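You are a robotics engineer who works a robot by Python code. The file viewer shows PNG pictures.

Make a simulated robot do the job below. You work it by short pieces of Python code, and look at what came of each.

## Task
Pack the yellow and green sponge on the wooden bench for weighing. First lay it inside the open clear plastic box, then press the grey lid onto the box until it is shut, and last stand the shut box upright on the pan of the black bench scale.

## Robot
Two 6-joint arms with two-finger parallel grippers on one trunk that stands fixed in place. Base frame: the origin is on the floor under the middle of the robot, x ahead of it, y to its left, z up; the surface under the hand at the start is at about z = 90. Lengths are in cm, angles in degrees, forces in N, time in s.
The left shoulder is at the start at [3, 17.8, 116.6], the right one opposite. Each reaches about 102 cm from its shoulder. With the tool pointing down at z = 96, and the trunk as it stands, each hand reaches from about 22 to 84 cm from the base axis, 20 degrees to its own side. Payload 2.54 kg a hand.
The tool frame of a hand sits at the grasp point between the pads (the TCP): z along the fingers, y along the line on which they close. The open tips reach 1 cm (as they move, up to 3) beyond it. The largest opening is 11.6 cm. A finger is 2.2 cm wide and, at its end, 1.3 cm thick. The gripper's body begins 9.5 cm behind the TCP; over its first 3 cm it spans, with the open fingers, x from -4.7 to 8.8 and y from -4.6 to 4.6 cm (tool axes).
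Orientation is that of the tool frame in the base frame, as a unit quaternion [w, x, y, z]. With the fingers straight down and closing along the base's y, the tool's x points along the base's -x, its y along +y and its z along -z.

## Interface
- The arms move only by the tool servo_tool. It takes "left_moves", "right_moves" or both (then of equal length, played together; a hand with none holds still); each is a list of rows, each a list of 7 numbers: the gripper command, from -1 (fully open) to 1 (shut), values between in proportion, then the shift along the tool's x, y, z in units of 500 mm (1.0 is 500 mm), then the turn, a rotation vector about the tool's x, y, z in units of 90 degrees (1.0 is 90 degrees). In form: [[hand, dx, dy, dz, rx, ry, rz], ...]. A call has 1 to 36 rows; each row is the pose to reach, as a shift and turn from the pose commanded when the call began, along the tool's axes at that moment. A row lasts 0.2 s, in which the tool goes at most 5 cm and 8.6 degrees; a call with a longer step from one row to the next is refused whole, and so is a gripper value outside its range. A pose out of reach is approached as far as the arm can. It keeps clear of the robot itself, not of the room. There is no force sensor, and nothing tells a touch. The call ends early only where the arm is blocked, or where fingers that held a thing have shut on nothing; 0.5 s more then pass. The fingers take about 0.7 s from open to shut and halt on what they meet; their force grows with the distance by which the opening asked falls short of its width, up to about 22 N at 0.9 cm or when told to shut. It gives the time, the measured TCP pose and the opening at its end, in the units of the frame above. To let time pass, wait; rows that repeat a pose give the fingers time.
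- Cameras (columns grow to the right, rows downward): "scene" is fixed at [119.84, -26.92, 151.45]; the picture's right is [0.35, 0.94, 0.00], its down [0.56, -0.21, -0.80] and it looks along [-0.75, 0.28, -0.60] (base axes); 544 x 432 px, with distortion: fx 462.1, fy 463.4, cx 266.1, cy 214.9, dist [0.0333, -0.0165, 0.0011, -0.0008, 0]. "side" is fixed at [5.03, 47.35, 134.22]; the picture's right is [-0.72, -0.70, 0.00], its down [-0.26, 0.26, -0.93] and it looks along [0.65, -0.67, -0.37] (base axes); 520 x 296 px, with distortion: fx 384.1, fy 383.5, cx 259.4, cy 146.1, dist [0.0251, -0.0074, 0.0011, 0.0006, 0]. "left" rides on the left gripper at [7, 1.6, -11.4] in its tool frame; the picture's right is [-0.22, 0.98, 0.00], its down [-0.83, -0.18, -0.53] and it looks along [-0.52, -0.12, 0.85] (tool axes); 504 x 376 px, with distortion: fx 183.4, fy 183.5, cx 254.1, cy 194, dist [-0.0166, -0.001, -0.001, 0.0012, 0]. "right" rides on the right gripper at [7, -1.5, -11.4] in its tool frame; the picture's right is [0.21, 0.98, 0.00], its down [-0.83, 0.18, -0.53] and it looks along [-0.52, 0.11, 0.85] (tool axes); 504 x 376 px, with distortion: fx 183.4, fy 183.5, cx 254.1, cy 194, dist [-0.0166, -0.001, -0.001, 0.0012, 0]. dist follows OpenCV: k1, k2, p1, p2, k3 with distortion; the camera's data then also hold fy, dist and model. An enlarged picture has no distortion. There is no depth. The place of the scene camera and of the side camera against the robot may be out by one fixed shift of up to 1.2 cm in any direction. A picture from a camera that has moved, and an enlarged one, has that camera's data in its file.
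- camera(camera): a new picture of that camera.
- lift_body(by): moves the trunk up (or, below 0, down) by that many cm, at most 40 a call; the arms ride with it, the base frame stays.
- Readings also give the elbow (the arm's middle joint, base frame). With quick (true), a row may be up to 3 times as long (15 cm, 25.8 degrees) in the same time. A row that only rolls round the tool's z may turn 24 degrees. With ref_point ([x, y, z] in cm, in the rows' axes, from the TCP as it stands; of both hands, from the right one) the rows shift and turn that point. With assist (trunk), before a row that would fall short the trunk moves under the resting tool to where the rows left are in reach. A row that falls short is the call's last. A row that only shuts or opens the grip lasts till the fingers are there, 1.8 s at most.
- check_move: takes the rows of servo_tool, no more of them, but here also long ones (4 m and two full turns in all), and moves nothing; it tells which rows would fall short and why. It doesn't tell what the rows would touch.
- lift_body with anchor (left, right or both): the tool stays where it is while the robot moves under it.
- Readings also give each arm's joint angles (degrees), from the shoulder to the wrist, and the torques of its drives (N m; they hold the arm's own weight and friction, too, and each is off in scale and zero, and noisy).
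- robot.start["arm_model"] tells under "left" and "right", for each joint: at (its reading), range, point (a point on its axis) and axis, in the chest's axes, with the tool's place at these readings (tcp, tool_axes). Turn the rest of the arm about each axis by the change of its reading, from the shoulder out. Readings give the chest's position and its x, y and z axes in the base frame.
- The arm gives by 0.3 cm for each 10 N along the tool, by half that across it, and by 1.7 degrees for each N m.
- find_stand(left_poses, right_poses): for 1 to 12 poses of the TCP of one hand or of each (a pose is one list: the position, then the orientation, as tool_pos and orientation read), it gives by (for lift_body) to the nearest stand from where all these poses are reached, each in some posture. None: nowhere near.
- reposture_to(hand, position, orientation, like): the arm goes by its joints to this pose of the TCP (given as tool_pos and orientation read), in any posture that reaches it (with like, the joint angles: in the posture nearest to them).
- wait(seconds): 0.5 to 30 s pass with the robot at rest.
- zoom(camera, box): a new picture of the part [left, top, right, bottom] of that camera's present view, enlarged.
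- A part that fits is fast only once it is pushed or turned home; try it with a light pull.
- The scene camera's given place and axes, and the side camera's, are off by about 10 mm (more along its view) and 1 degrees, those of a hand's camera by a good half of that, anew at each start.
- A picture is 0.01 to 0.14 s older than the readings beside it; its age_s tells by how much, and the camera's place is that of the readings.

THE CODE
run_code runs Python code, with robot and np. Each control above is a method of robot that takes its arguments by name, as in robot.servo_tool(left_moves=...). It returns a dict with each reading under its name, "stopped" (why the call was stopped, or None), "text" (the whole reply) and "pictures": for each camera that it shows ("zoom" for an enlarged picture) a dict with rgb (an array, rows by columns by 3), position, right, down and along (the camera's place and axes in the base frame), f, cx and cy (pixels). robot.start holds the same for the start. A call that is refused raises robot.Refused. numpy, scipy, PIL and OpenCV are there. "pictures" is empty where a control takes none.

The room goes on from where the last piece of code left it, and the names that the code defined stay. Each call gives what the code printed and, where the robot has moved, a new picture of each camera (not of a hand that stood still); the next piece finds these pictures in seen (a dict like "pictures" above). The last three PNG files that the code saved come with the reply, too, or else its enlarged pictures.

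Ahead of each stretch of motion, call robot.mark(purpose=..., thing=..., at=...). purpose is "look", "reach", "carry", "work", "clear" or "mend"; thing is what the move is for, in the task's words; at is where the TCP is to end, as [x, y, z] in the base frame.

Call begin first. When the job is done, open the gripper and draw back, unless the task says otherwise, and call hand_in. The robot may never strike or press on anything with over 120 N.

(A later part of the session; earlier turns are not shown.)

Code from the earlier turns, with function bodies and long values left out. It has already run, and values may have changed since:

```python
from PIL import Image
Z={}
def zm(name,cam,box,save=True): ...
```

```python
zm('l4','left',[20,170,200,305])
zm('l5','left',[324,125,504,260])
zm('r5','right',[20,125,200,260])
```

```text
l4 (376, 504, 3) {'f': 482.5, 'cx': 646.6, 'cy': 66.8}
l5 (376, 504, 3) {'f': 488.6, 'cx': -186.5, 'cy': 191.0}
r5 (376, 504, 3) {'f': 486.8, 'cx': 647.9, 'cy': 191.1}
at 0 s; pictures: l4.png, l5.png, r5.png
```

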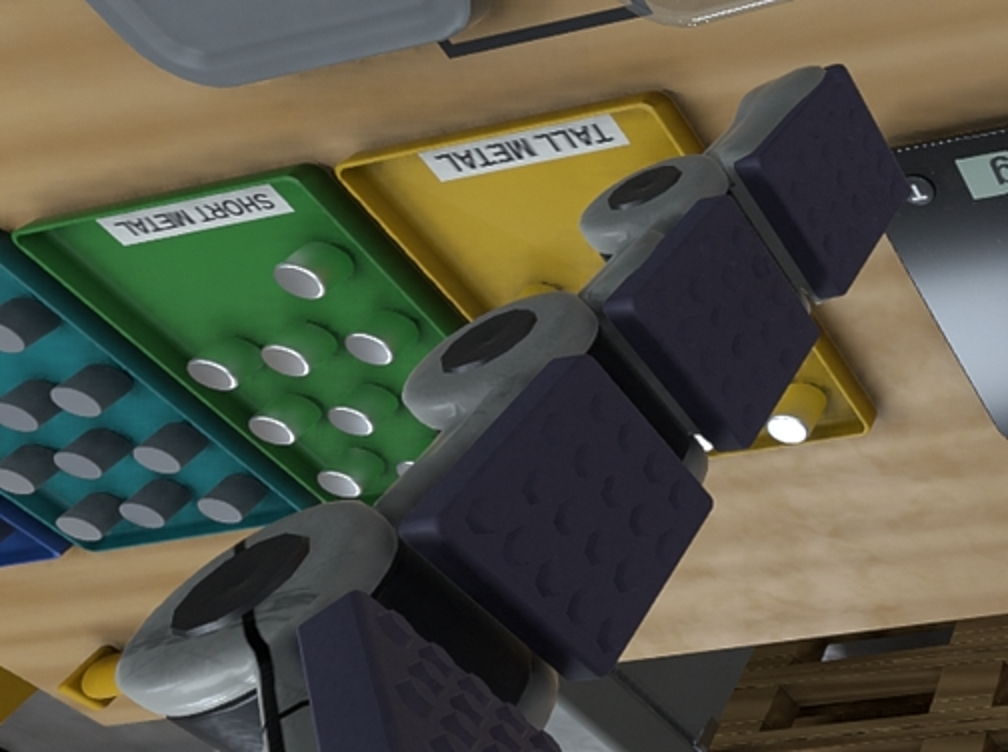

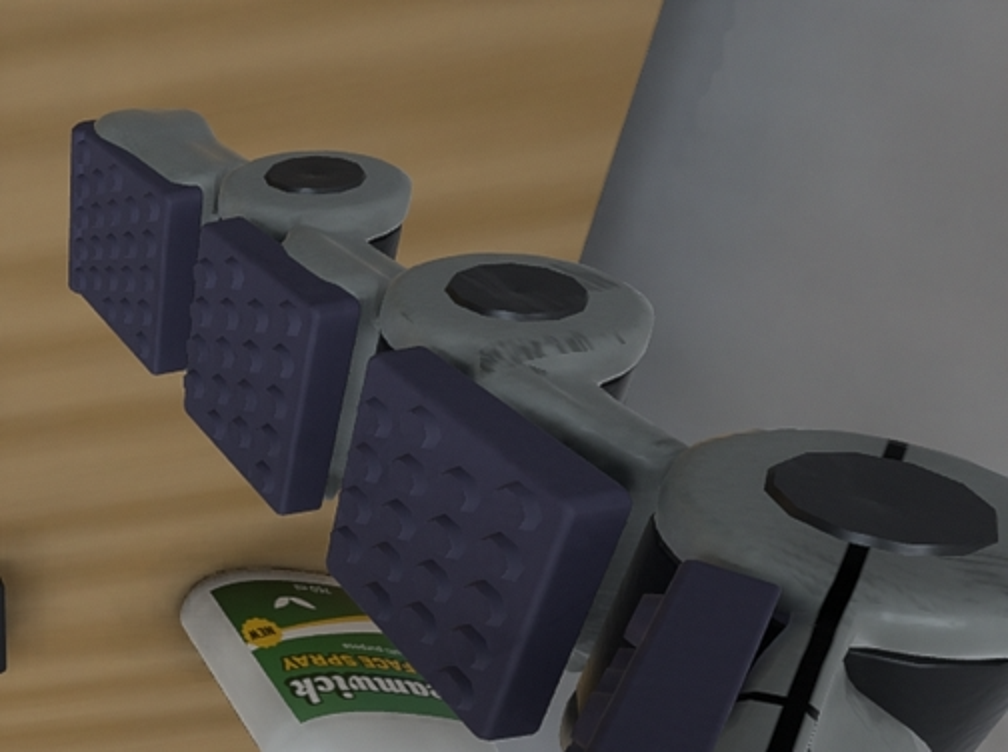

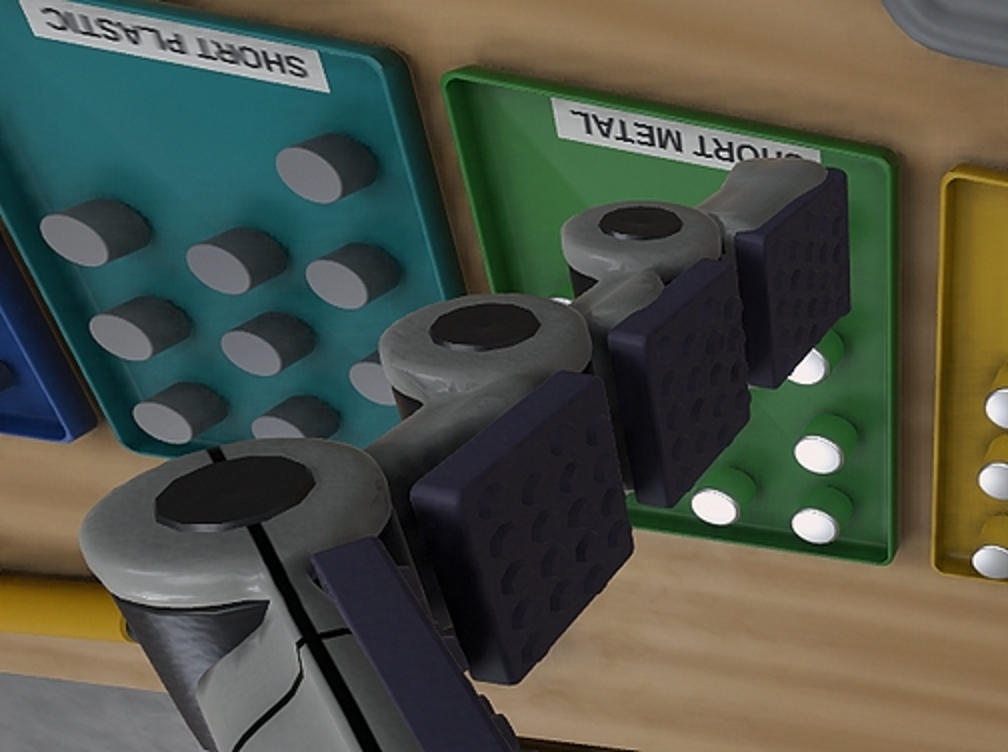

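```python
from scipy.spatial.transform import Rotation as Rot
from scipy.optimize import least_squares
import cv2
np.set_printoptions(precision=3,suppress=True,linewidth=150)
def qR(q): return Rot.from_quat([q[1],q[2],q[3],q[0]]).as_matrix()
CAM={'s':'scene','d':'side','l':'left','r':'right'}
obs={
'A':dict(r1=(948,349),d2=(357,546),s5=(973,84),l3=(619,145)),
'B':dict(r1=(838,730),d2=(28,391),s5=(1051,253),l3=(793,419)),
'C':dict(r1=(488,656),s5=(776,329),l3=(560,470),r4=(738,147)),
'c1':dict(l2=(569,172),r3=(698,173),s4=(559,353),d4=(626,316)),
'c2':dict(l2=(906,93),r3=(938,210),s4=(857,256),d4=(202,523)),
'c3':dict(l2=(919,268),r3=(844,328),s4=(1013,392),d4=(95,404)),
'c4':dict(l2=(610,334),r3=(618,295),s4=(702,500),d4=(505,222)),
'p1':dict(l2=(98,369),r3=(268,181),s4=(64,559),d3=(747,328)),
'p2':dict(l2=(236,343),s4=(239,507),d3=(586,397)),
'p3':dict(l2=(256,391),s4=(276,559),d3=(541,370)),
'p4':dict(l2=(121,416),r3=(249,223),s4=(100,614),d3=(701,303)),
't1':dict(l3=(525,578),s5=(663,445),r4=(604,224)),
't2':dict(l3=(744,533),s5=(959,362),r4=(861,274)),
't3':dict(l3=(767,568),r4=(854,310),d5=(468,456)),
't4':dict(l3=(551,611),s5=(671,483),r4=(600,263),d5=(648,372)),
'u1':dict(l3=(156,655),s5=(62,618),r4=(94,122)),
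'u2':dict(l3=(354,613),s5=(403,520),r4=(381,180)),
'u3':dict(l3=(383,645),s5=(408,560),d5=(779,309)),
'u4':dict(l3=(188,685),s5=(60,661),r4=(102,166),d5=(921,245)),
'y1':dict(s5=(990,417),r4=(833,404),d5=(407,369)),
'y2':dict(s5=(1027,528),r4=(809,493),d5=(327,333)),
'y3':dict(s5=(881,571),r4=(702,472),d5=(414,300)),
'y4':dict(s5=(720,625),r4=(584,456),d5=(497,266)),
'y5':dict(s5=(744,745),r4=(575,532),d5=(426,239)),
'y6':dict(s5=(907,712),r4=(677,560),d5=(337,264)),
'y7':dict(r4=(778,652),d5=(163,268),l4=(788,429)),
'g1':dict(s5=(387,605),l4=(299,280),d5=(731,248)),
'g2':dict(s5=(403,733),l4=(368,349),d5=(644,220)),
'g3':dict(s5=(220,783),l4=(285,360),d5=(720,192)),
'g4':dict(r4=(376,580),d5=(483,170)),
'g5':dict(r4=(269,561),d5=(555,147),l4=(339,484)),
}
fobs=[('left','s6',-1,-1,[(291,436),(281,551),(271,662)]),('left','s6',-1,1,[(881,347),(856,460),(831,569)]),
('left','d6',1,1,[(201,257),(221,364),(240,467)]),('left','d6',1,-1,[(739,189),(744,280),(749,368)]),
('left','l4',1,-1,[(241,582),(488,339),(644,186)]),('left','l5',1,1,[(882,500),(516,291),(315,174)]),
('right','s7',-1,-1,[(123,425),(154,550),(185,671)]),('right','s7',-1,1,[(910,306),(917,428),(923,546)]),
('right','d7',1,1,[(367,272),(365,382),(364,488)]),('right','d7',1,-1,[(731,224),(722,323),(715,418)]),
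('right','r5',1,-1,[(235,491),(485,325),(640,222)]),('right','r3',1,1,[(798,562),(632,350),(516,207)])]
print(robot.start['left_orientation'],robot.start['right_orientation'],robot.start['left_tool_pos'])
def campose(p,c):
    R=np.array([p['right'],p['down'],p['along']]).T
    U,_,V=np.linalg.svd(R);R=U@V
    return np.array(p['position'])+R@c[:3], R@Rot.from_rotvec(np.radians(c[3:])).as_matrix()
def proj(p,c,X,s=2):
    o,R=campose(p,c); Y=(np.atleast_2d(X)-o)@R
    x=Y[:,0]/Y[:,2];y=Y[:,1]/Y[:,2]
    if 'dist' in p:
        k1,k2,p1,p2,k3=p['dist'];r2=x*x+y*y;g=1+k1*r2+k2*r2**2
        x,y=x*g+2*p1*x*y+p2*(r2+2*x*x),y*g+p1*(r2+2*y*y)+2*p2*x*y
    uv=np.c_[p['f']*x+p['cx'],p.get('fy',p['f'])*y+p['cy']]
    return (uv+0.5)*s-0.5
def ray(p,c,uv,s=2):
    o,R=campose(p,c);u=(np.array(uv,float)+0.5)/s-0.5
    if 'dist' in p:
        K=np.array([[p['f'],0,p['cx']],[0,p['fy'],p['cy']],[0,0,1]])
        x,y=cv2.undistortPoints(u.reshape(1,1,2),K,np.array(p['dist'])).ravel()
    else: x,y=(u[0]-p['cx'])/p['f'],(u[1]-p['cy'])/p['f']
    d=R@np.array([x,y,1]);return o,d/np.linalg.norm(d)
C={k:np.zeros(6) for k in 'sdlr'}
def tri(ob,C):
    A=np.zeros((3,3));b=np.zeros(3)
    for n,uv in ob.items():
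        o,d=ray(Z[n],C[n[0]],uv);M=np.eye(3)-np.outer(d,d);A+=M;b+=M@o
    return np.linalg.solve(A,b)
def onz(n,uv,z,s=2):
    o,d=ray(Z[n],C[n[0]],uv,s);return o+d*(z-o[2])/d[2]
T0={h:(np.array(robot.start[h+'_tool_pos']),qR(robot.start[h+'_orientation'])) for h in('left','right')}
def BA():
    global C,P,FG
    names=list(obs)
    X0=np.array([tri(obs[k],C) for k in names])
    def un(x):
        return {k:x[6*i:6*i+6] for i,k in enumerate('sdlr')},x[24:31],x[31:].reshape(-1,3)
    def res(x):
        c,f,X=un(x);r=[]
        for i,k in enumerate(names):
            for n,uv in obs[k].items(): r+=list((proj(Z[n],c[n[0]],X[i])[0]-uv)/1.5)
        for h,n,sx,sy,uvs in fobs:
            for j,uv in enumerate(uvs):
                Xw=T0[h][0]+T0[h][1]@np.array([sx*f[0],sy*f[1+j],f[4+j]])
                r+=list((proj(Z[n],c[n[0]],Xw)[0]-uv)/(3 if n[0] in 'sd' else 8))
        for k in 'sd': r+=list(c[k][:3]/1.0)+list(c[k][3:]/0.8)
        for k in 'lr': r+=list(c[k][:3]/0.4)+list(c[k][3:]/0.4)
        zz=[X[names.index(k)][2] for k in 'ABC']+[X[names.index(k)][2]-0.05 for k in('c1','c2','c3','c4')]
        r+=list((np.array(zz)-np.mean(zz))/0.05)
        return np.array(r)
    x0=np.r_[np.concatenate([C[k] for k in 'sdlr']),1.2,7,7,7,-6,-4,-2,X0.ravel()]
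    s=least_squares(res,x0,loss='soft_l1')
    C,FG,X=un(s.x);P=dict(zip(names,X))
    print('rms',np.sqrt(np.mean(s.fun**2)),'max',np.abs(s.fun).max())
    for k in C: print(k,C[k])
    print(FG)
    return s
s=BA()
for k in P: print(k,P[k])
```

```text
[0.0, 0.0, 1.0, 0.0] [0.0, 0.0, 1.0, 0.0] [54.0, 20.73, 120.1]
rms 2.0614933145432466 max 26.34407265869345
s [-0.344 -0.097 -0.56  -0.47  -0.453  0.782]
d [ 0.226 -0.191  0.544 -0.392 -0.15  -0.015]
l [ 0.392  0.407  1.699 -0.057 -0.673 -0.088]
r [ 0.727  0.225 -0.016  0.027  0.156  0.263]
[ 1.207  7.19   7.129  7.066 -6.139 -3.736 -1.339]
A [ 49.434 -11.55   89.662]
B [ 60.375 -11.574  89.661]
C [ 60.367 -22.511  89.687]
c1 [66.39  20.459 89.725]
c2 [65.96  33.145 89.719]
c3 [73.548 33.416 89.716]
c4 [73.964 20.731 89.732]
p1 [70.123 -0.062 91.394]
p2 [70.144  5.955 91.386]
p3 [72.52   5.955 91.393]
p4 [72.537 -0.057 91.402]
t1 [ 64.689 -27.5    89.982]
t2 [ 64.706 -16.536  89.909]
t3 [ 66.432 -16.521  89.965]
t4 [ 66.477 -27.552  89.969]
u1 [ 64.681 -47.519  90.008]
u2 [ 64.688 -36.52   89.993]
u3 [ 66.469 -36.526  90.016]
u4 [ 66.467 -47.531  90.016]
y1 [ 69.869 -16.688  92.528]
y2 [ 74.808 -16.904  92.498]
y3 [ 74.693 -21.837  92.487]
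y4 [ 74.852 -27.117  92.499]
y5 [ 79.343 -27.269  92.479]
y6 [ 80.037 -22.39   92.482]
y7 [ 85.089 -16.684  92.451]
g1 [ 69.647 -37.052  91.888]
g2 [ 74.718 -36.972  91.933]
g3 [ 74.468 -42.282  91.941]
g4 [ 85.009 -36.885  91.796]
g5 [ 82.411 -40.484  94.35 ]
at 0 s; pictures: none, as the robot has not moved
```

```python
del obs['g5']['l4']
C={k:np.zeros(6) for k in 'sdlr'}
s=BA()
for k in obs:
    print(k,P[k],{n:np.round(proj(Z[n],C[n[0]],P[k])[0]-uv,1).tolist() for n,uv in obs[k].items()})
for h,n,sx,sy,uvs in fobs:
    print(h,n,[np.round(proj(Z[n],C[n[0]],T0[h][0]+T0[h][1]@np.array([sx*FG[0],sy*FG[1+j],FG[4+j]]))[0]-uv,1).tolist() for j,uv in enumerate(uvs)])
```

```text
rms 0.42416672739927047 max 4.230900172996015
s [-0.372 -0.076 -0.557 -0.453 -0.435  0.8  ]
d [ 0.228 -0.211  0.547 -0.405 -0.148 -0.011]
l [ 0.394  0.392  1.692 -0.09  -0.682 -0.066]
r [ 0.732  0.219 -0.022  0.029  0.144  0.288]
[ 1.219  7.189  7.128  7.065 -6.142 -3.741 -1.345]
A [ 49.427 -11.547  89.666] {'r1': [-0.7, -0.3], 'd2': [-0.8, -0.1], 's5': [-0.0, -1.0], 'l3': [0.1, -0.3]}
B [ 60.367 -11.576  89.664] {'r1': [0.3, -0.0], 'd2': [-0.2, -0.5], 's5': [-0.2, 0.3], 'l3': [-0.2, -0.4]}
C [ 60.354 -22.513  89.691] {'r1': [-0.1, 0.3], 's5': [0.1, 0.1], 'l3': [0.5, -0.3], 'r4': [-0.4, -0.7]}
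c1 [66.396 20.452 89.728] {'l2': [0.1, -0.0], 'r3': [0.1, -0.5], 's4': [-0.1, 0.3], 'd4': [-0.2, -0.3]}
c2 [65.972 33.14  89.722] {'l2': [0.1, -0.1], 'r3': [0.2, 1.0], 's4': [0.4, -0.0], 'd4': [0.7, 0.3]}
c3 [73.56  33.408 89.717] {'l2': [0.7, 0.3], 'r3': [-1.3, -0.3], 's4': [0.0, -0.8], 'd4': [0.1, 0.0]}
c4 [73.972 20.722 89.734] {'l2': [-0.2, -0.0], 'r3': [0.2, -0.2], 's4': [-0.2, 0.3], 'd4': [-0.3, 0.0]}
p1 [70.123 -0.069 91.396] {'l2': [-0.3, 0.4], 'r3': [-0.2, 0.1], 's4': [-0.0, -0.2], 'd3': [-0.2, 0.5]}
p2 [70.146  5.947 91.388] {'l2': [0.2, 0.5], 's4': [-0.1, -0.2], 'd3': [0.2, 0.3]}
p3 [72.522  5.946 91.395] {'l2': [-0.4, -0.4], 's4': [0.6, 0.1], 'd3': [0.2, -0.2]}
p4 [72.537 -0.065 91.403] {'l2': [-0.2, -0.2], 'r3': [0.3, 0.2], 's4': [-0.8, 0.1], 'd3': [-0.8, -0.0]}
t1 [ 64.675 -27.504  89.987] {'l3': [-0.7, 0.6], 's5': [0.5, 0.5], 'r4': [0.3, -0.6]}
t2 [ 64.697 -16.541  89.914] {'l3': [0.0, -0.0], 's5': [0.1, -0.1], 'r4': [-0.2, -0.0]}
t3 [ 66.422 -16.526  89.968] {'l3': [-0.2, -1.6], 'r4': [-0.6, 0.0], 'd5': [-1.2, -0.5]}
t4 [ 66.464 -27.556  89.974] {'l3': [-0.0, -0.1], 's5': [0.1, 0.5], 'r4': [0.2, -1.1], 'd5': [-0.3, -1.2]}
u1 [ 64.657 -47.521  90.014] {'l3': [-0.5, -0.3], 's5': [0.2, 0.3], 'r4': [0.1, 0.2]}
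u2 [ 64.669 -36.523  89.998] {'l3': [-0.4, 0.9], 's5': [0.2, 0.4], 'r4': [0.5, -0.7]}
u3 [ 66.454 -36.529  90.022] {'l3': [-0.1, -0.0], 's5': [-0.4, -0.3], 'd5': [-0.8, 0.5]}
u4 [ 66.445 -47.533  90.023] {'l3': [-0.2, -0.8], 's5': [0.4, 0.5], 'r4': [-0.2, -0.5], 'd5': [-0.6, -1.3]}
y1 [ 69.861 -16.693  92.528] {'s5': [0.3, -0.1], 'r4': [-0.1, 0.8], 'd5': [0.7, 0.4]}
y2 [ 74.8   -16.911  92.497] {'s5': [0.1, -0.2], 'r4': [-0.4, 0.4], 'd5': [0.1, 0.5]}
y3 [ 74.683 -21.844  92.487] {'s5': [-0.3, -0.2], 'r4': [0.1, 0.9], 'd5': [0.1, 0.7]}
y4 [ 74.841 -27.123  92.498] {'s5': [-0.2, 0.1], 'r4': [0.5, -0.3], 'd5': [-0.1, -0.4]}
y5 [ 79.331 -27.277  92.477] {'s5': [0.1, 0.3], 'r4': [0.6, 0.2], 'd5': [0.9, -0.3]}
y6 [ 80.027 -22.399  92.481] {'s5': [-0.1, 0.1], 'r4': [0.5, 0.2], 'd5': [0.4, -0.1]}
y7 [ 85.086 -16.698  92.454] {'r4': [0.3, 0.9], 'd5': [0.3, 1.3], 'l4': [-0.7, 0.4]}
g1 [ 69.633 -37.055  91.893] {'s5': [-0.6, -0.7], 'l4': [1.0, 1.2], 'd5': [0.2, 0.8]}
g2 [ 74.705 -36.977  91.937] {'s5': [-0.4, -0.3], 'l4': [1.3, 0.3], 'd5': [0.4, -0.1]}
g3 [ 74.452 -42.287  91.947] {'s5': [-0.2, -0.3], 'l4': [0.7, 0.5], 'd5': [0.3, 0.2]}
g4 [ 85.011 -36.905  91.78 ] {'r4': [0.1, 0.3], 'd5': [0.3, 0.2]}
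g5 [ 84.858 -41.98   91.737] {'r4': [-0.1, -0.2], 'd5': [-0.2, -0.1]}
left s6 [[0.3, 1.4], [-0.0, 1.9], [0.2, 1.7]]
left s6 [[-0.3, 0.1], [-0.6, -0.6], [-0.1, -1.5]]
left d6 [[-1.1, -0.7], [-0.3, -0.2], [0.7, -0.2]]
left d6 [[0.3, 0.2], [-0.0, 0.4], [-0.6, 0.6]]
left l4 [[0.7, -1.3], [1.2, 0.5], [1.4, 1.5]]
left l5 [[-2.0, 0.3], [0.7, -0.3], [0.4, 0.9]]
right s7 [[-0.8, -0.1], [0.3, 1.2], [0.1, 0.6]]
right s7 [[0.2, -1.9], [0.7, -1.1], [1.8, -1.5]]
right d7 [[1.5, -1.1], [1.4, -1.1], [0.4, -0.1]]
right d7 [[0.4, 0.3], [0.7, -0.3], [-0.8, 0.7]]
right r5 [[-0.4, -0.1], [-0.4, 1.3], [0.9, 1.6]]
right r3 [[0.1, -1.0], [-1.4, 0.5], [1.2, 1.2]]
at 0 s; pictures: none, as the robot has not moved
```

```python
zm('sb','scene',[235,190,335,270])
zm('db','side',[195,178,295,242])
zm('lb','left',[105,105,205,180])
zm('rb','right',[292,110,392,185],save=False)
```

```text
sb (435, 544, 3) {'f': 2515.1, 'cx': 168.9, 'cy': 135.7}
db (295, 520, 3) {'f': 1773.5, 'cx': 326.3, 'cy': -147.4}
lb (376, 504, 3) {'f': 899.6, 'cx': 745.2, 'cy': 444.0}
rb (376, 504, 3) {'f': 911.4, 'cx': -188.3, 'cy': 421.0}
at 0 s; pictures: sb.png, db.png, lb.png
```

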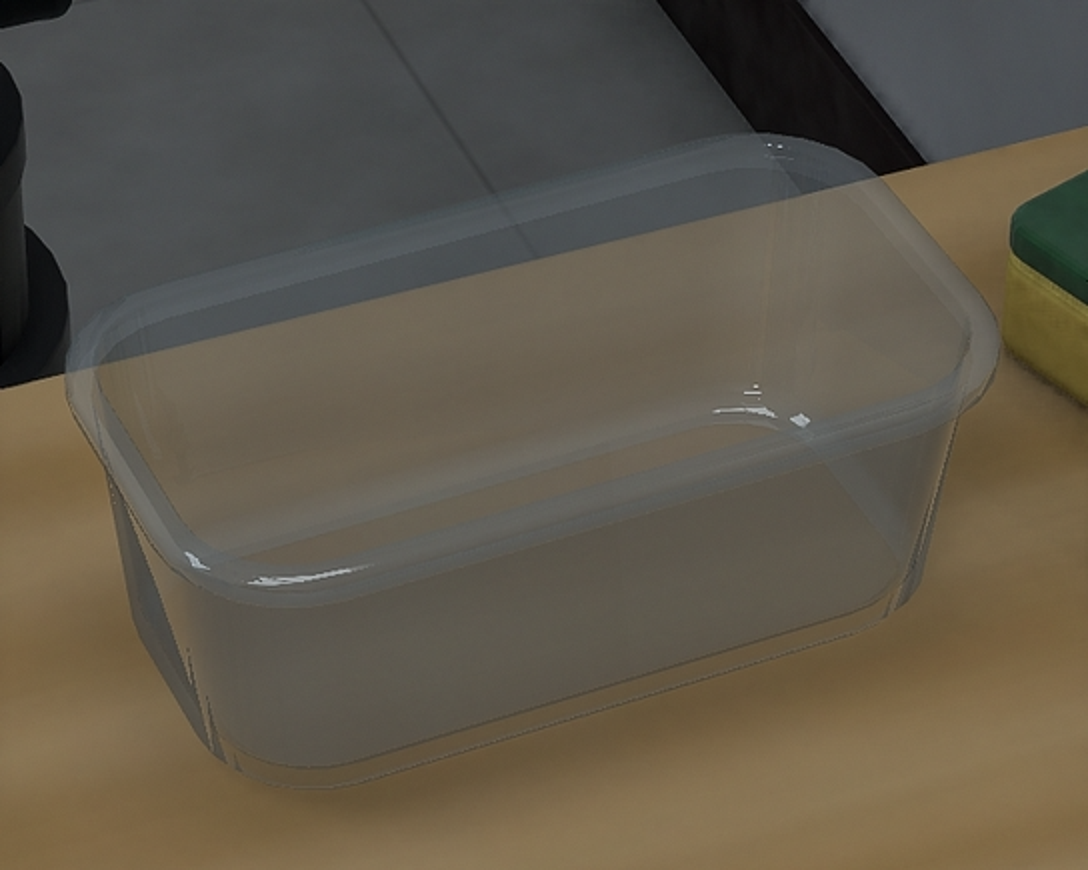

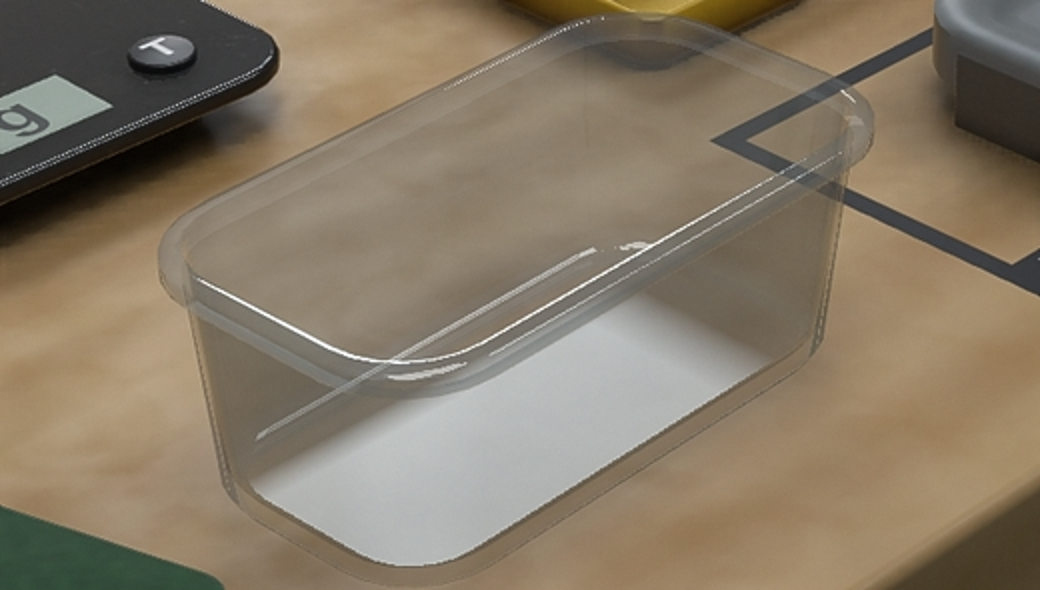

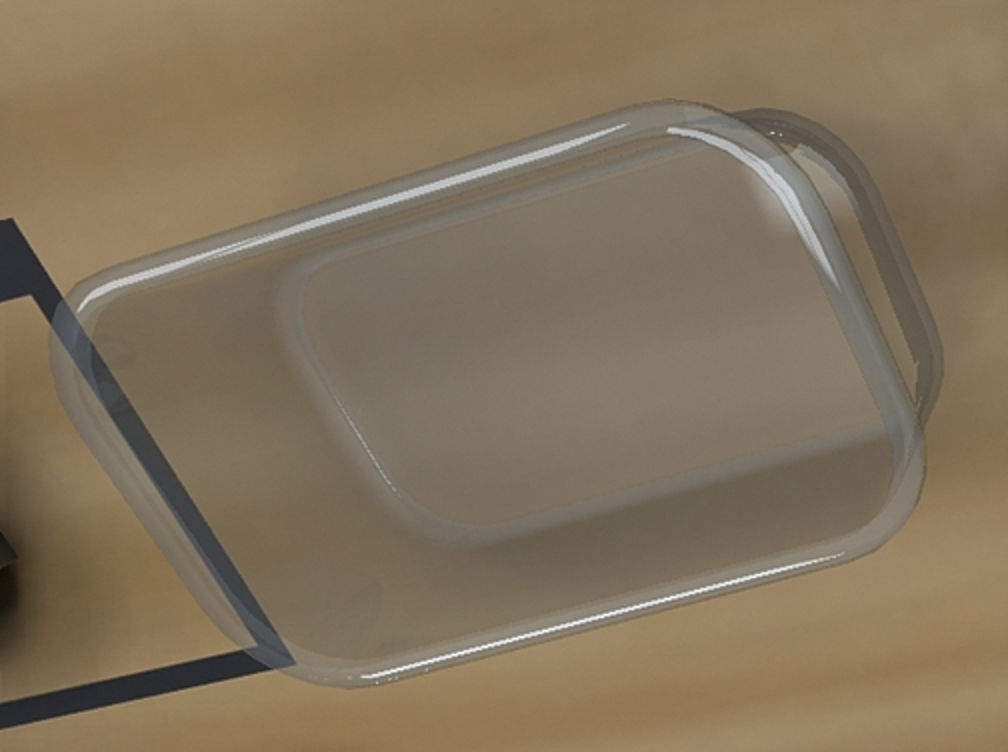

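```python
ZB=89.68
def rr(cx,cy,yaw,a,b,r,z,n=12):
    pts=[]
    for k,(sx,sy) in enumerate([(1,1),(-1,1),(-1,-1),(1,-1)]):
        t=np.radians(np.linspace(0,90,n)+90*k)
        pts.append(np.c_[sx*(a-r)+r*np.cos(t),sy*(b-r)+r*np.sin(t)])
    p=np.vstack(pts);c,s=np.cos(np.radians(yaw)),np.sin(np.radians(yaw))
    return np.c_[cx+c*p[:,0]-s*p[:,1],cy+s*p[:,0]+c*p[:,1],np.full(len(p),z)]
from scipy.spatial import ConvexHull
def hd(n,X,uvs):
    U=proj(Z[n],C[n[0]],X);h=ConvexHull(U);E=h.equations
    return (np.array(uvs,float)@E[:,:2].T+E[:,2]).max(1)
def show(n,curves,name=None,s=2):
    im=cv2.resize(Z[n]['rgb'],None,fx=s,fy=s,interpolation=cv2.INTER_CUBIC).copy()
    cols=[(255,0,0),(0,255,255),(255,255,0),(0,255,0),(255,0,255)]
    for i,X in enumerate(curves):
        U=proj(Z[n],C[n[0]],X,s)
        cv2.polylines(im,[np.round(U*16).astype(np.int32)],True,cols[i%5],1,cv2.LINE_AA,4)
    Image.fromarray(im).save((name or 'o_'+n)+'.png')
rim={'sb':[(300,245),(500,190),(690,140),(760,132),(830,146),(880,180),(940,250),(990,315),(1001,355),(985,395),(800,462),(600,522),(400,588),(300,608),(66,385),(85,435),(75,345)],
'db':[(300,157),(450,87),(560,32),(620,13),(700,22),(780,54),(850,86),(875,125),(865,160),(160,265),(172,228),(168,292),(430,398),(300,359),(600,313)],
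'lb':[(200,236),(400,175),(600,113),(670,99),(720,112),(50,350),(65,297),(70,420),(140,520),(210,612),(280,672),(350,688),(500,655),(700,603),(860,558),(910,515),(926,465),(870,300)],
'r2':[(300,176),(450,205),(600,232),(645,255),(659,290),(625,385),(570,475),(530,512),(475,531),(300,503),(110,473),(65,445),(52,405),(200,157)]}
def rimX(x): return np.vstack([rr(*x[:6],x[6]-0.15),rr(*x[:6],x[6]-0.45),rr(x[0],x[1],x[2],x[3]-0.2,x[4]-.2,x[5]-.2,x[6])])
s=least_squares(lambda x:np.concatenate([hd(n,rimX(x),u) for n,u in rim.items()]),[54,2,0,4.5,8,2,95.5],loss='soft_l1')
BOX=s.x;print('rim',BOX,np.round(s.fun,1))
bot={'sb':[(300,789),(380,778),(600,712),(850,635),(905,605),(230,767),(170,695)],'db':[(300,552),(400,588),(500,562),(650,467),(790,380)],'lb':[(770,108),(840,140),(900,240),(942,360)],'r2':[(155,157),(100,190),(65,270),(49,330)]}
s=least_squares(lambda x:np.concatenate([hd(n,rr(*x,ZB+0.05),u) for n,u in bot.items()]),[54,2,0,4,7,2],loss='soft_l1')
BOT=s.x;print('bot',BOT,np.round(s.fun,1))
lid={'r1':[(185,152),(120,172),(85,225),(80,330),(85,450),(115,520),(180,562),(400,607),(600,650),(670,638),(705,600),(750,370),(725,305),(670,268),(450,214),(300,177)],
'd2':[(400,163),(520,107),(585,94),(660,104),(750,138),(810,168),(823,200),(817,245),(700,320),(560,400),(480,418),(248,275),(275,228),(250,320)],
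's5':[(600,122),(740,86),(805,76),(860,98),(885,150),(897,200),(875,248),(700,298),(530,344),(480,333),(443,215),(462,168),(500,149)],
'l3':[(200,243),(350,201),(420,190),(75,300),(95,272),(90,340),(160,425),(230,480),(300,501),(450,473),(560,447),(605,415)]}
def lidX(x): return np.vstack([rr(*x[:6],x[6]-0.25),rr(*x[:6],x[7]),rr(x[0],x[1],x[2],x[3]-0.35,x[4]-.35,x[5]-.35,x[6])])
s=least_squares(lambda x:np.concatenate([hd(n,lidX(x),u) for n,u in lid.items()]),[54,-25,0,4.7,8,2.5,92,90.5],loss='soft_l1')
LID=s.x;print('lid',LID,np.round(s.fun,1))
sp={'l1':[(650,168),(577,232),(650,352),(720,455),(745,477),(820,440),(892,385),(830,235),(745,111)],
'd1':[(290,288),(230,335),(180,378),(186,440),(280,483),(382,521),(440,473),(490,420),(486,358),(400,322)],
's4':[(245,32),(190,57),(133,95),(130,150),(220,220),(308,277),(370,245),(423,205),(430,150),(340,84)],
'r2':[(930,285),(880,415),(825,545),(740,558),(645,564),(590,520),(760,255),(850,249),(910,266)]}
def spX(x): return np.vstack([rr(*x[:6],x[6]-0.15),rr(*x[:6],ZB+0.15),rr(x[0],x[1],x[2],x[3]-0.15,x[4]-.15,x[5]-.15,x[6])])
s=least_squares(lambda x:np.concatenate([hd(n,spX(x),u) for n,u in sp.items()]),[54,16,15,4.5,3,0.8,92.7],loss='soft_l1')
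SP=s.x;print('sponge',SP,np.round(s.fun,1))
sc={'d3':[(300,170),(510,104),(700,183),(870,268),(878,295),(700,385),(460,482),(280,375),(115,255)],'l2':[(150,329),(320,296),(420,470),(476,640),(330,690),(185,708),(85,580)],'r3':[(185,140),(100,300),(46,455),(180,490),(310,505),(360,450)]}
s=least_squares(lambda x:np.concatenate([hd(n,np.vstack([rr(*x,91.35),rr(*x,91.0)]),u) for n,u in sc.items()]),[80,3,0,11,8,2],loss='soft_l1')
SC=s.x;print('scale',SC,np.round(s.fun,1))
print('T',tri(dict(d3=(785,283),r3=(207,196),l2=(55,405)),C))
print('tab',tri(dict(d2=(271,309),l3=(583,372)),C),tri(dict(d2=(423,370),l3=(491,249)),C),tri(dict(d2=(421,442),l3=(535,232)),C),tri(dict(d2=(269,376),l3=(621,354)),C))
show('db',[rr(*BOX),rr(*BOT,ZB)]);show('d2',[rr(*LID[:7]),rr(*LID[:6],LID[7])]);show('l1',[rr(*BOX),rr(*BOT,ZB),rr(*SP)])
```

```text
rim [54.734  0.168  2.269  4.519  8.106  2.598 95.649] [ 2.9  4.   2.8  2.2  1.9  0.1 -0.6 -2.7  2.7  3.2 -2.9 -1.6  5.5  2.8 -1.6 -0.8 -3.4 -2.3 -6.2 -5.8 -1.4  0.5  1.1  0.3  1.2  4.6 -2.2 -3.1  0.5
  5.8 -7.3  1.   1.1 -0.  -0.1 -1.2 -3.8  0.3 -0.8  2.9  2.  -2.   1.6  0.1  1.7  2.3  0.4  0.1  0.5  2.6 -2.6 -2.8 -1.  -0.5 -0.1  2.3 -1.5 -1.9
 -0.7 -1.9 -0.1  0.6 -1.  -0. ]
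bot [54.682  0.203  2.019  3.565  7.178  2.333] [-0.2 -0.3  0.1 -1.3  2.7 -0.9  2.9  1.3 -0.3  0.  -0.3  0.8  1.7 -1.9 -3.6  0.3 -0.3 -3.  -0.8  3.6]
lid [ 53.879 -25.01   -0.138   4.833   8.439   2.851  92.396  90.649] [ 0.1 -1.2 -0.3  1.2 -0.4  3.3  1.9 -1.  -0.5  2.1  1.4  0.1  1.7 -0.3 -1.6 -2.   2.4 -0.6 -2.   1.1 -1.8 -1.9  1.6  1.7  1.1 -1.7  1.  -1.3 -0.5
 -1.4  1.8  3.3 -0.3 -3.  -0.3 -0.3  2.3 -1.3  0.4 -1.   0.2  1.4 -0.2  0.   2.8 -1.  -0.3  0.1 -0.6  5.9  0.1 -1.2  2.1  1.  -1. ]
sponge [54.554 15.994 17.461  4.734  3.243  0.805 92.768] [ 0.7  0.4  0.2 -0.9 -0.3  1.  -1.8  1.7 -0.6  0.7 -4.2 -1.8  0.2  0.6  1.6 -1.8  1.5  0.9  0.4 -0.   0.9 -0.1 -1.6 -1.3  1.9  1.5  1.8 -0.6  0.6
 -0.6 -1.   0.9 -0.4 -0.4 -0.1 -1.  -2.3  1.2]
scale [79.845  2.958 -0.247 10.935  8.447  1.903] [ 0.2 -0.4  0.2  1.1 -1.2  0.8  3.4 -1.1  0.  -1.   0.2  0.6  0.8 -0.1 -1.6  0.2  0.1 -0.7  1.   1.1 -1.  -2.9]
T [71.372 -2.551 91.557]
tab [ 56.3   -16.53   91.715] [ 51.485 -16.699  91.664] [ 51.471 -16.755  89.565] [ 56.395 -16.651  89.639]
at 0 s; pictures: o_db.png, o_d2.png, o_l1.png
```

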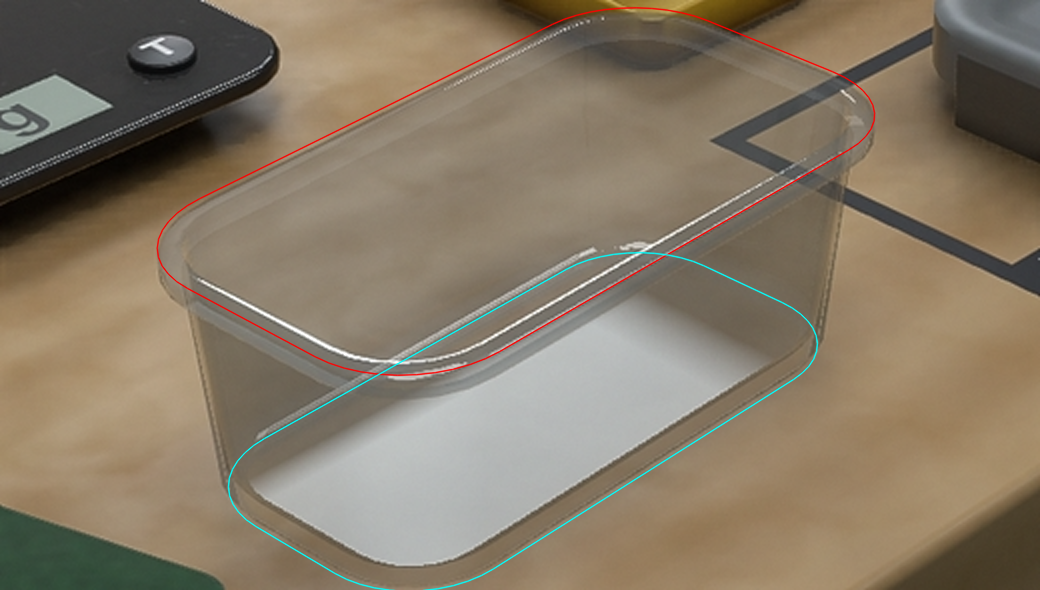

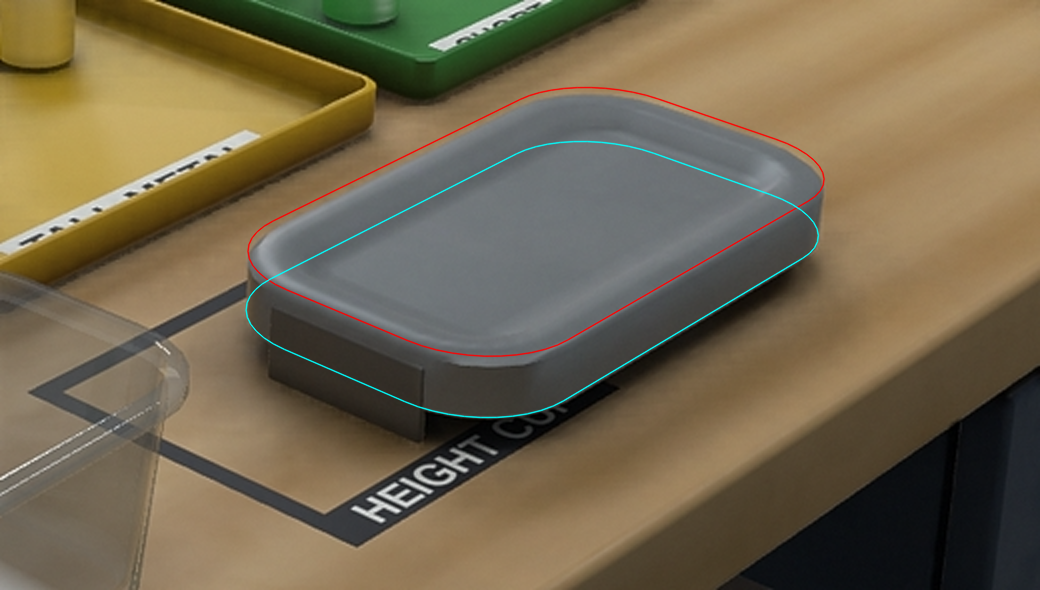

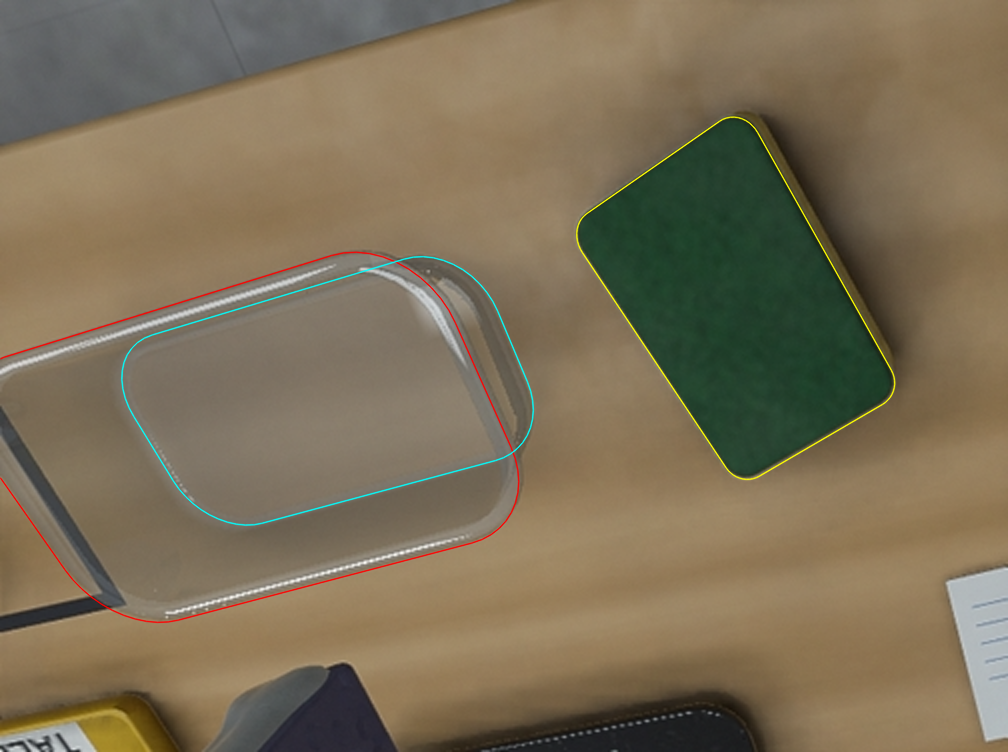

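```python
wall={'db':[(189,315),(205,400),(222,480),(848,180),(835,262),(822,345)],'sb':[(107,480),(121,560),(135,635),(958,420),(939,500),(920,580)]}
def wX(x): return np.vstack([rr(BOX[0],BOX[1],2.2,BOX[3]-x[0],BOX[4]-x[0],BOX[5]-x[0],95.2),rr(BOX[0],BOX[1],2.2,BOX[3]-x[1],BOX[4]-x[1],BOX[5]-x[1],ZB)])
s=least_squares(lambda x:np.concatenate([hd(n,wX(x),u) for n,u in wall.items()]),[0.4,0.8]);print('wall inset top,bottom',s.x,np.round(s.fun,1))
for n,uv in [('lb',(850,330)),('lb',(165,480)),('sb',(915,268)),('sb',(140,462)),('db',(270,318)),('sb',(600,488))]:
    print(n,onz(n,uv,95.55)-np.r_[BOX[:2],0])
# finger pivot
for h,n,sx,uv in [('left','d6',1,(361,88)),('left','d6',1,(592,72)),('right','s7',-1,(330,208)),('right','s7',-1,(665,162)),('right','d7',1,(492,106))]:
    o,d=ray(Z[n],C[n[0]],uv);o=T0[h][1].T@(o-T0[h][0]);d=T0[h][1].T@d
    print(o+d*(sx*1.2-o[0])/d[0])
R0=qR([0,0,1,0])
def Rz(a): return Rot.from_euler('z',a,degrees=True).as_matrix()
def Ry(a): return Rot.from_euler('y',a,degrees=True).as_matrix()
def Rt(yaw,lean=0): return Rz(yaw)@Ry(-lean)@R0   # lean>0: fingers point outwards (towards -tool x)
def Rq(R):
    q=Rot.from_matrix(R).as_quat();return [q[3],q[0],q[1],q[2]]
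print(Rt(0,15)[:,2],Rt(90,15)[:,2])
cmd={h:[T0[h][0].copy(),T0[h][1].copy(),11.6] for h in T0}
def G(w): return float(np.clip(1-2*w/11.6,-1,1))
def row(h,p,R,w):
    p0,Rc,_=cmd[h]
    return [G(w)]+list(Rc.T@(np.array(p)-p0)/50)+list(Rot.from_matrix(Rc.T@R).as_rotvec(degrees=True)/90)
for yaw,lean,x in [(90,0,80.5),(90,0,77),(0,12,81.5),(0,16,81.5),(0,20,81.5)]:
    print(yaw,lean,x,robot.check_move(right_moves=[row('right',[x,3,101],Rt(yaw,lean),11.6),row('right',[x,3,97.3],Rt(yaw,lean),11.6)])['text'])
print(robot.find_stand(right_poses=[[80.5,3,97.3]+Rq(Rt(90))])['text'])
print('goggles',onz('l2',(300,718),ZB),onz('l2',(445,688),ZB),onz('r3',(125,502),ZB),onz('r3',(250,513),ZB))
```

```text
wall inset top,bottom [0.455 1.05 ] [-0.4 -0.7 -2.8  1.2  0.2 -0.6  1.   2.9  5.9 -0.8 -2.3 -3.7]
lb [-0.118  7.684 95.55 ]
lb [-0.346 -7.086 95.55 ]
sb [ 0.433  7.405 95.55 ]
sb [ 0.401 -7.602 95.55 ]
db [-0.382  7.627 95.55 ]
sb [ 4.047 -0.408 95.55 ]
[ 1.2    2.939 -9.419]
[ 1.2   -3.087 -9.388]
[-1.2   -2.972 -9.405]
[-1.2    2.95  -9.391]
[ 1.2    2.935 -9.428]
[ 0.259  0.    -0.966] [ 0.     0.259 -0.966]
90 0 80.5 right hand would fall short: row 1, 2 (row 1: the arm is stretched; short by 3.7 cm and 8.0 degrees; no clear posture reaches the last pose from here; it does with the tool turned by [0.0, -30.0, 0.0] degrees about the base axes; with assist the robot looks for a place from which the rows are in reach)
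90 0 77 every row is in reach
0 12 81.5 every row is in reach
0 16 81.5 every row is in reach
0 20 81.5 every row is in reach
by: None
goggles [94.382  0.443 89.68 ] [93.701  8.606 89.68 ] [94.373  0.724 89.68 ] [93.781  8.261 89.68 ]
at 0 s; pictures: scene, side
```

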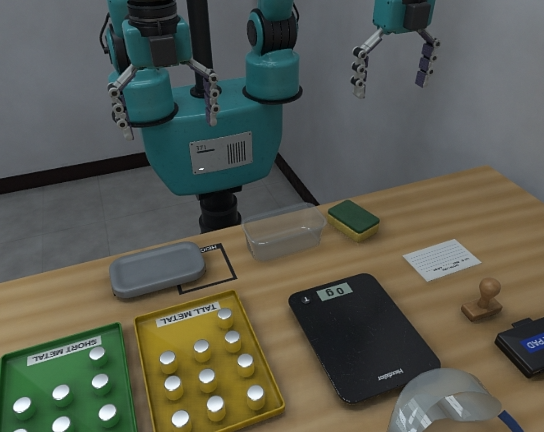

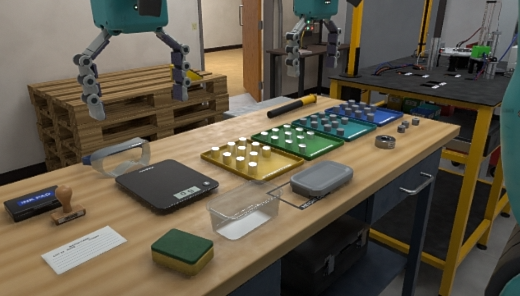

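```python
def tip(w): return 1+np.sqrt(5.34**2-(w/2+1.39-2.96)**2)-3.26
# state per hand: x,y,z,yaw,lean,opening
ST={h:np.r_[T0[h][0],0,0,11.6] for h in T0}
def dist(d,v): return np.maximum(np.linalg.norm(d[...,:3],axis=-1)/v,np.hypot(d[...,3],d[...,4])/8.2)
def plan(start,wps,v=4.0,blend=0.45,acc=2.5,dec=3.0,nmin=3):
    W=[np.array(start,float)]+[np.array(w,float) for w in wps];D=[W[0]]
    for i in range(1,len(W)-1):
        b=blend[i-1] if isinstance(blend,list) else (blend,blend)
        a=W[i]+(W[i-1]-W[i])*b[0];c=W[i]+(W[i+1]-W[i])*b[1]
        for t in np.linspace(0,1,30): D.append((1-t)**2*a+2*t*(1-t)*W[i]+t*t*c)
    D.append(W[-1]);D=np.array(D)
    S=np.r_[0,np.cumsum(dist(np.diff(D,axis=0),v)+1e-9)]
    n=nmin
    while True:
        t=np.arange(n)+0.5;vel=np.minimum(1,np.minimum(t/acc,(n-t)/dec))
        if vel.sum()>=S[-1]: break
        n+=1
    s=np.cumsum(vel)/vel.sum()*S[-1]
    return np.array([[np.interp(x,S,D[:,k]) for k in range(6)] for x in s])
def rows(h,tr): return [[float(a) for a in row(h,q[:3],Rt(q[3],q[4]),q[5])] for q in tr]
def go(check=False,**tr):
    n=max(len(t) for t in tr.values())
    tr={h:np.vstack([t]+[t[-1]]*(n-len(t))) for h,t in tr.items()}
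    a={h+'_moves':rows(h,t) for h,t in tr.items()}
    if check: return robot.check_move(**a)['text']
    r=robot.servo_tool(**a)
    for h,t in tr.items():
        ST[h]=t[-1].copy();cmd[h]=[t[-1][:3].copy(),Rt(*t[-1][3:5]),t[-1][5]]
        print(h,'n',n,'err',np.array(r[h+'_tool_pos'])-cmd[h][0],Rot.from_matrix(qR(r[h+'_orientation'])@cmd[h][1].T).as_rotvec(degrees=True))
    print(r['stopped']);print(r['text'])
    return r
ys=SP[2]-90
tr=plan(ST['left'],[[SP[0],SP[1],102,ys,0,11.6],[SP[0],SP[1],96.5,ys,0,11.6]])
print(tr);c=go(check=True,left=tr);print(c)
assert 'every row' in c
robot.mark(purpose='reach',thing='yellow and green sponge',at=[float(SP[0]),float(SP[1]),93.0])
r=go(left=tr)
zm('l6','left',[90,60,420,306],save=False);show('l6',[rr(*SP),rr(*BOX)])
```

```text
[[ 54.012  20.629 119.713  -1.553   0.     11.6  ]
 [ 54.047  20.324 118.55   -6.212   0.     11.6  ]
 [ 54.107  19.817 116.613 -13.977   0.     11.6  ]
 [ 54.166  19.311 114.675 -21.741   0.     11.6  ]
 [ 54.226  18.804 112.738 -29.506   0.     11.6  ]
 [ 54.285  18.297 110.8   -37.271   0.     11.6  ]
 [ 54.344  17.79  108.845 -45.036   0.     11.6  ]
 [ 54.404  17.283 106.802 -52.801   0.     11.6  ]
 [ 54.463  16.776 104.602 -60.565   0.     11.6  ]
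 [ 54.522  16.269 102.031 -68.33    0.     11.6  ]
 [ 54.554  15.994  99.025 -72.539   0.     11.6  ]
 [ 54.554  15.994  97.131 -72.539   0.     11.6  ]
 [ 54.554  15.994  96.5   -72.539   0.     11.6  ]]
every row is in reach
left n 13 err [-0.204  0.016  0.04 ] [ 0.025 -0.16   0.037]
None
time_s: 4.0
left_tool_pos: [54.35, 16.01, 96.54]
left_orientation: [0.001, 0.591, 0.806, 0.001]
left_grip_width: 11.59
left_joint angles: [-2.1, 33.8, 0.0, 139.2, -0.1, 89.8, -70.4]
left_joint torques: [-2.77, -21.19, -0.29, -7.72, 0.02, -0.04, 0.14]
left_elbow: [22.58, 17.11, 146.03]
right_tool_pos: [53.55, -18.57, 119.91]
right_orientation: [-0.001, 0.0, 1.0, 0.0]
right_grip_width: 11.6
right_joint angles: [0.9, 13.5, 0.0, 101.3, 0.0, 89.9, -0.9]
right_joint torques: [0.29, -14.46, 0.29, -12.01, 0.2, 0.29, -0.28]
right_elbow: [11.35, -17.91, 151.26]
left joints allow a turn about the tool's z of: [100.0, -240.0]
trunk travel left (down, up): [-21.4, 32.6]
chest position: [0.27, 0.08, 116.53]
chest axes: [[1.0, 0.0, -0.0029], [0.0, 1.0, 0.0], [0.0029, 0.0, 1.0]]
l6 (376, 504, 3) {'f': 273.5, 'cx': 251.6, 'cy': 204.6}
at 4 s; pictures: scene, left, side, o_l6.png
```

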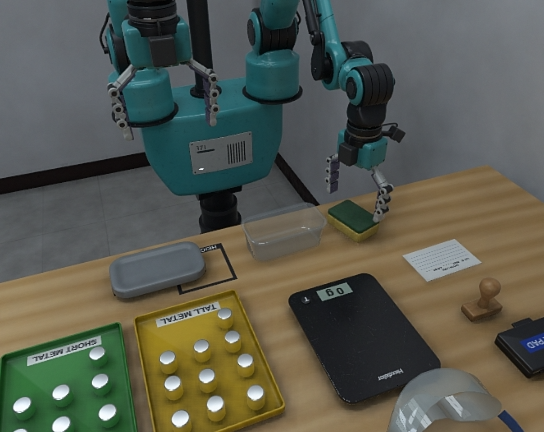

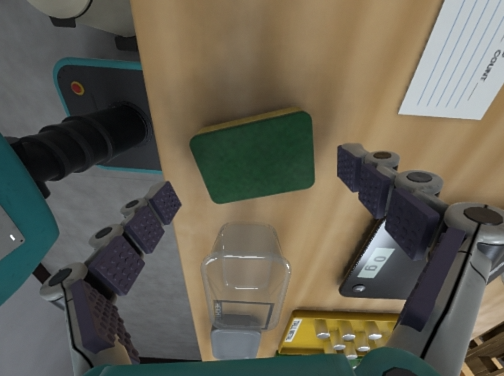

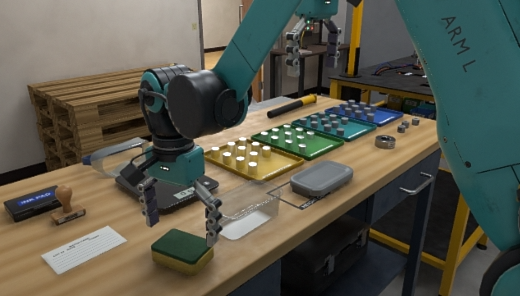

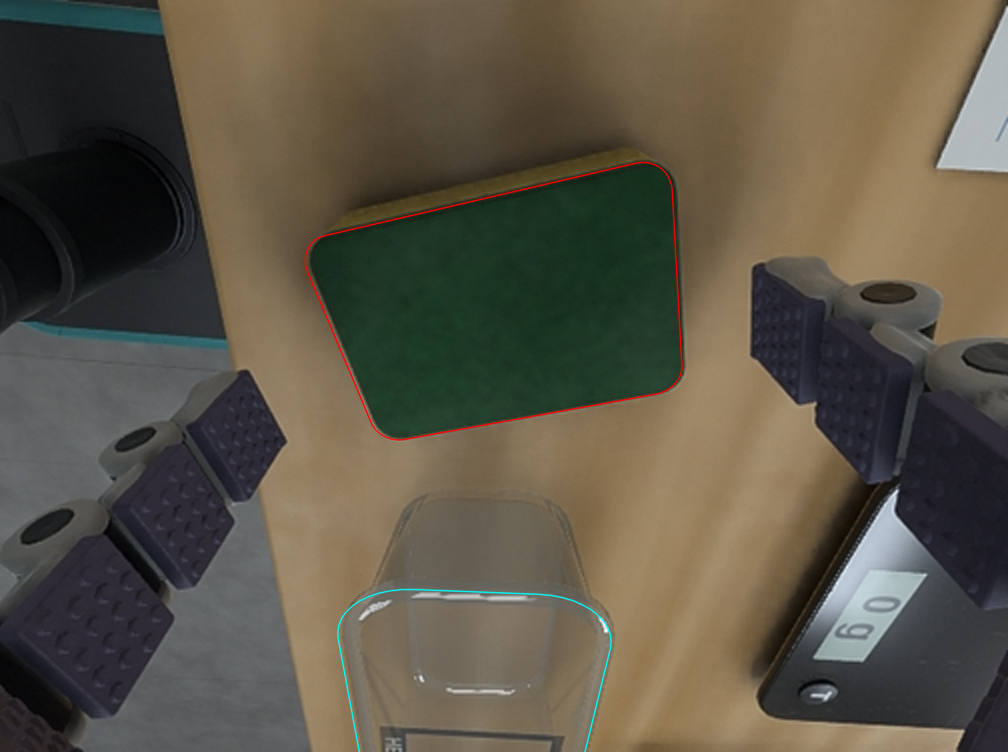

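```python
g=[SP[0]+0.17,SP[1],93.0,ys,0,11.6]
tr=plan(ST['left'],[g],v=2.0)
g2=np.array(g);g2[5]=8.7
r=go(left=np.vstack([tr,g2]))
zm('l7','left',[90,60,420,306],save=False);show('l7',[rr(*SP),rr(*BOX)])
zm('s8','scene',[300,150,410,250],save=False);show('s8',[rr(*SP)])
```

```text
left n 6 err [-0.274 -0.224  0.28 ] [ 0.185 -0.136  0.037]
None
time_s: 6.1
left_tool_pos: [54.45, 15.77, 93.28]
left_orientation: [0.0, 0.591, 0.806, 0.002]
left_grip_width: 8.85
left_joint angles: [-2.2, 38.4, 0.0, 143.8, -0.1, 89.8, -70.3]
left_joint torques: [-2.49, -20.29, -0.21, -6.02, 0.05, 0.07, 0.09]
left_elbow: [24.63, 16.96, 144.55]
right_tool_pos: [53.53, -18.58, 119.91]
right_orientation: [-0.001, 0.0, 1.0, 0.0]
right_grip_width: 11.6
right_joint angles: [0.9, 13.5, 0.0, 101.3, 0.0, 89.9, -0.9]
right_joint torques: [0.44, -14.97, 0.13, -11.88, 0.21, 0.3, -0.22]
right_elbow: [11.39, -18.02, 150.8]
left joints allow a turn about the tool's z of: [100.0, -240.0]
trunk travel left (down, up): [-21.4, 32.6]
chest position: [0.25, 0.07, 116.53]
chest axes: [[1.0, 0.0, -0.0027], [0.0, 1.0, 0.0001], [0.0027, -0.0001, 1.0]]
l7 (376, 504, 3) {'f': 273.5, 'cx': 251.6, 'cy': 204.6}
s8 (435, 544, 3) {'f': 2017.0, 'cx': -115.5, 'cy': 282.5}
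at 6 s; pictures: scene, left, side, o_l7.png, o_s8.png
```

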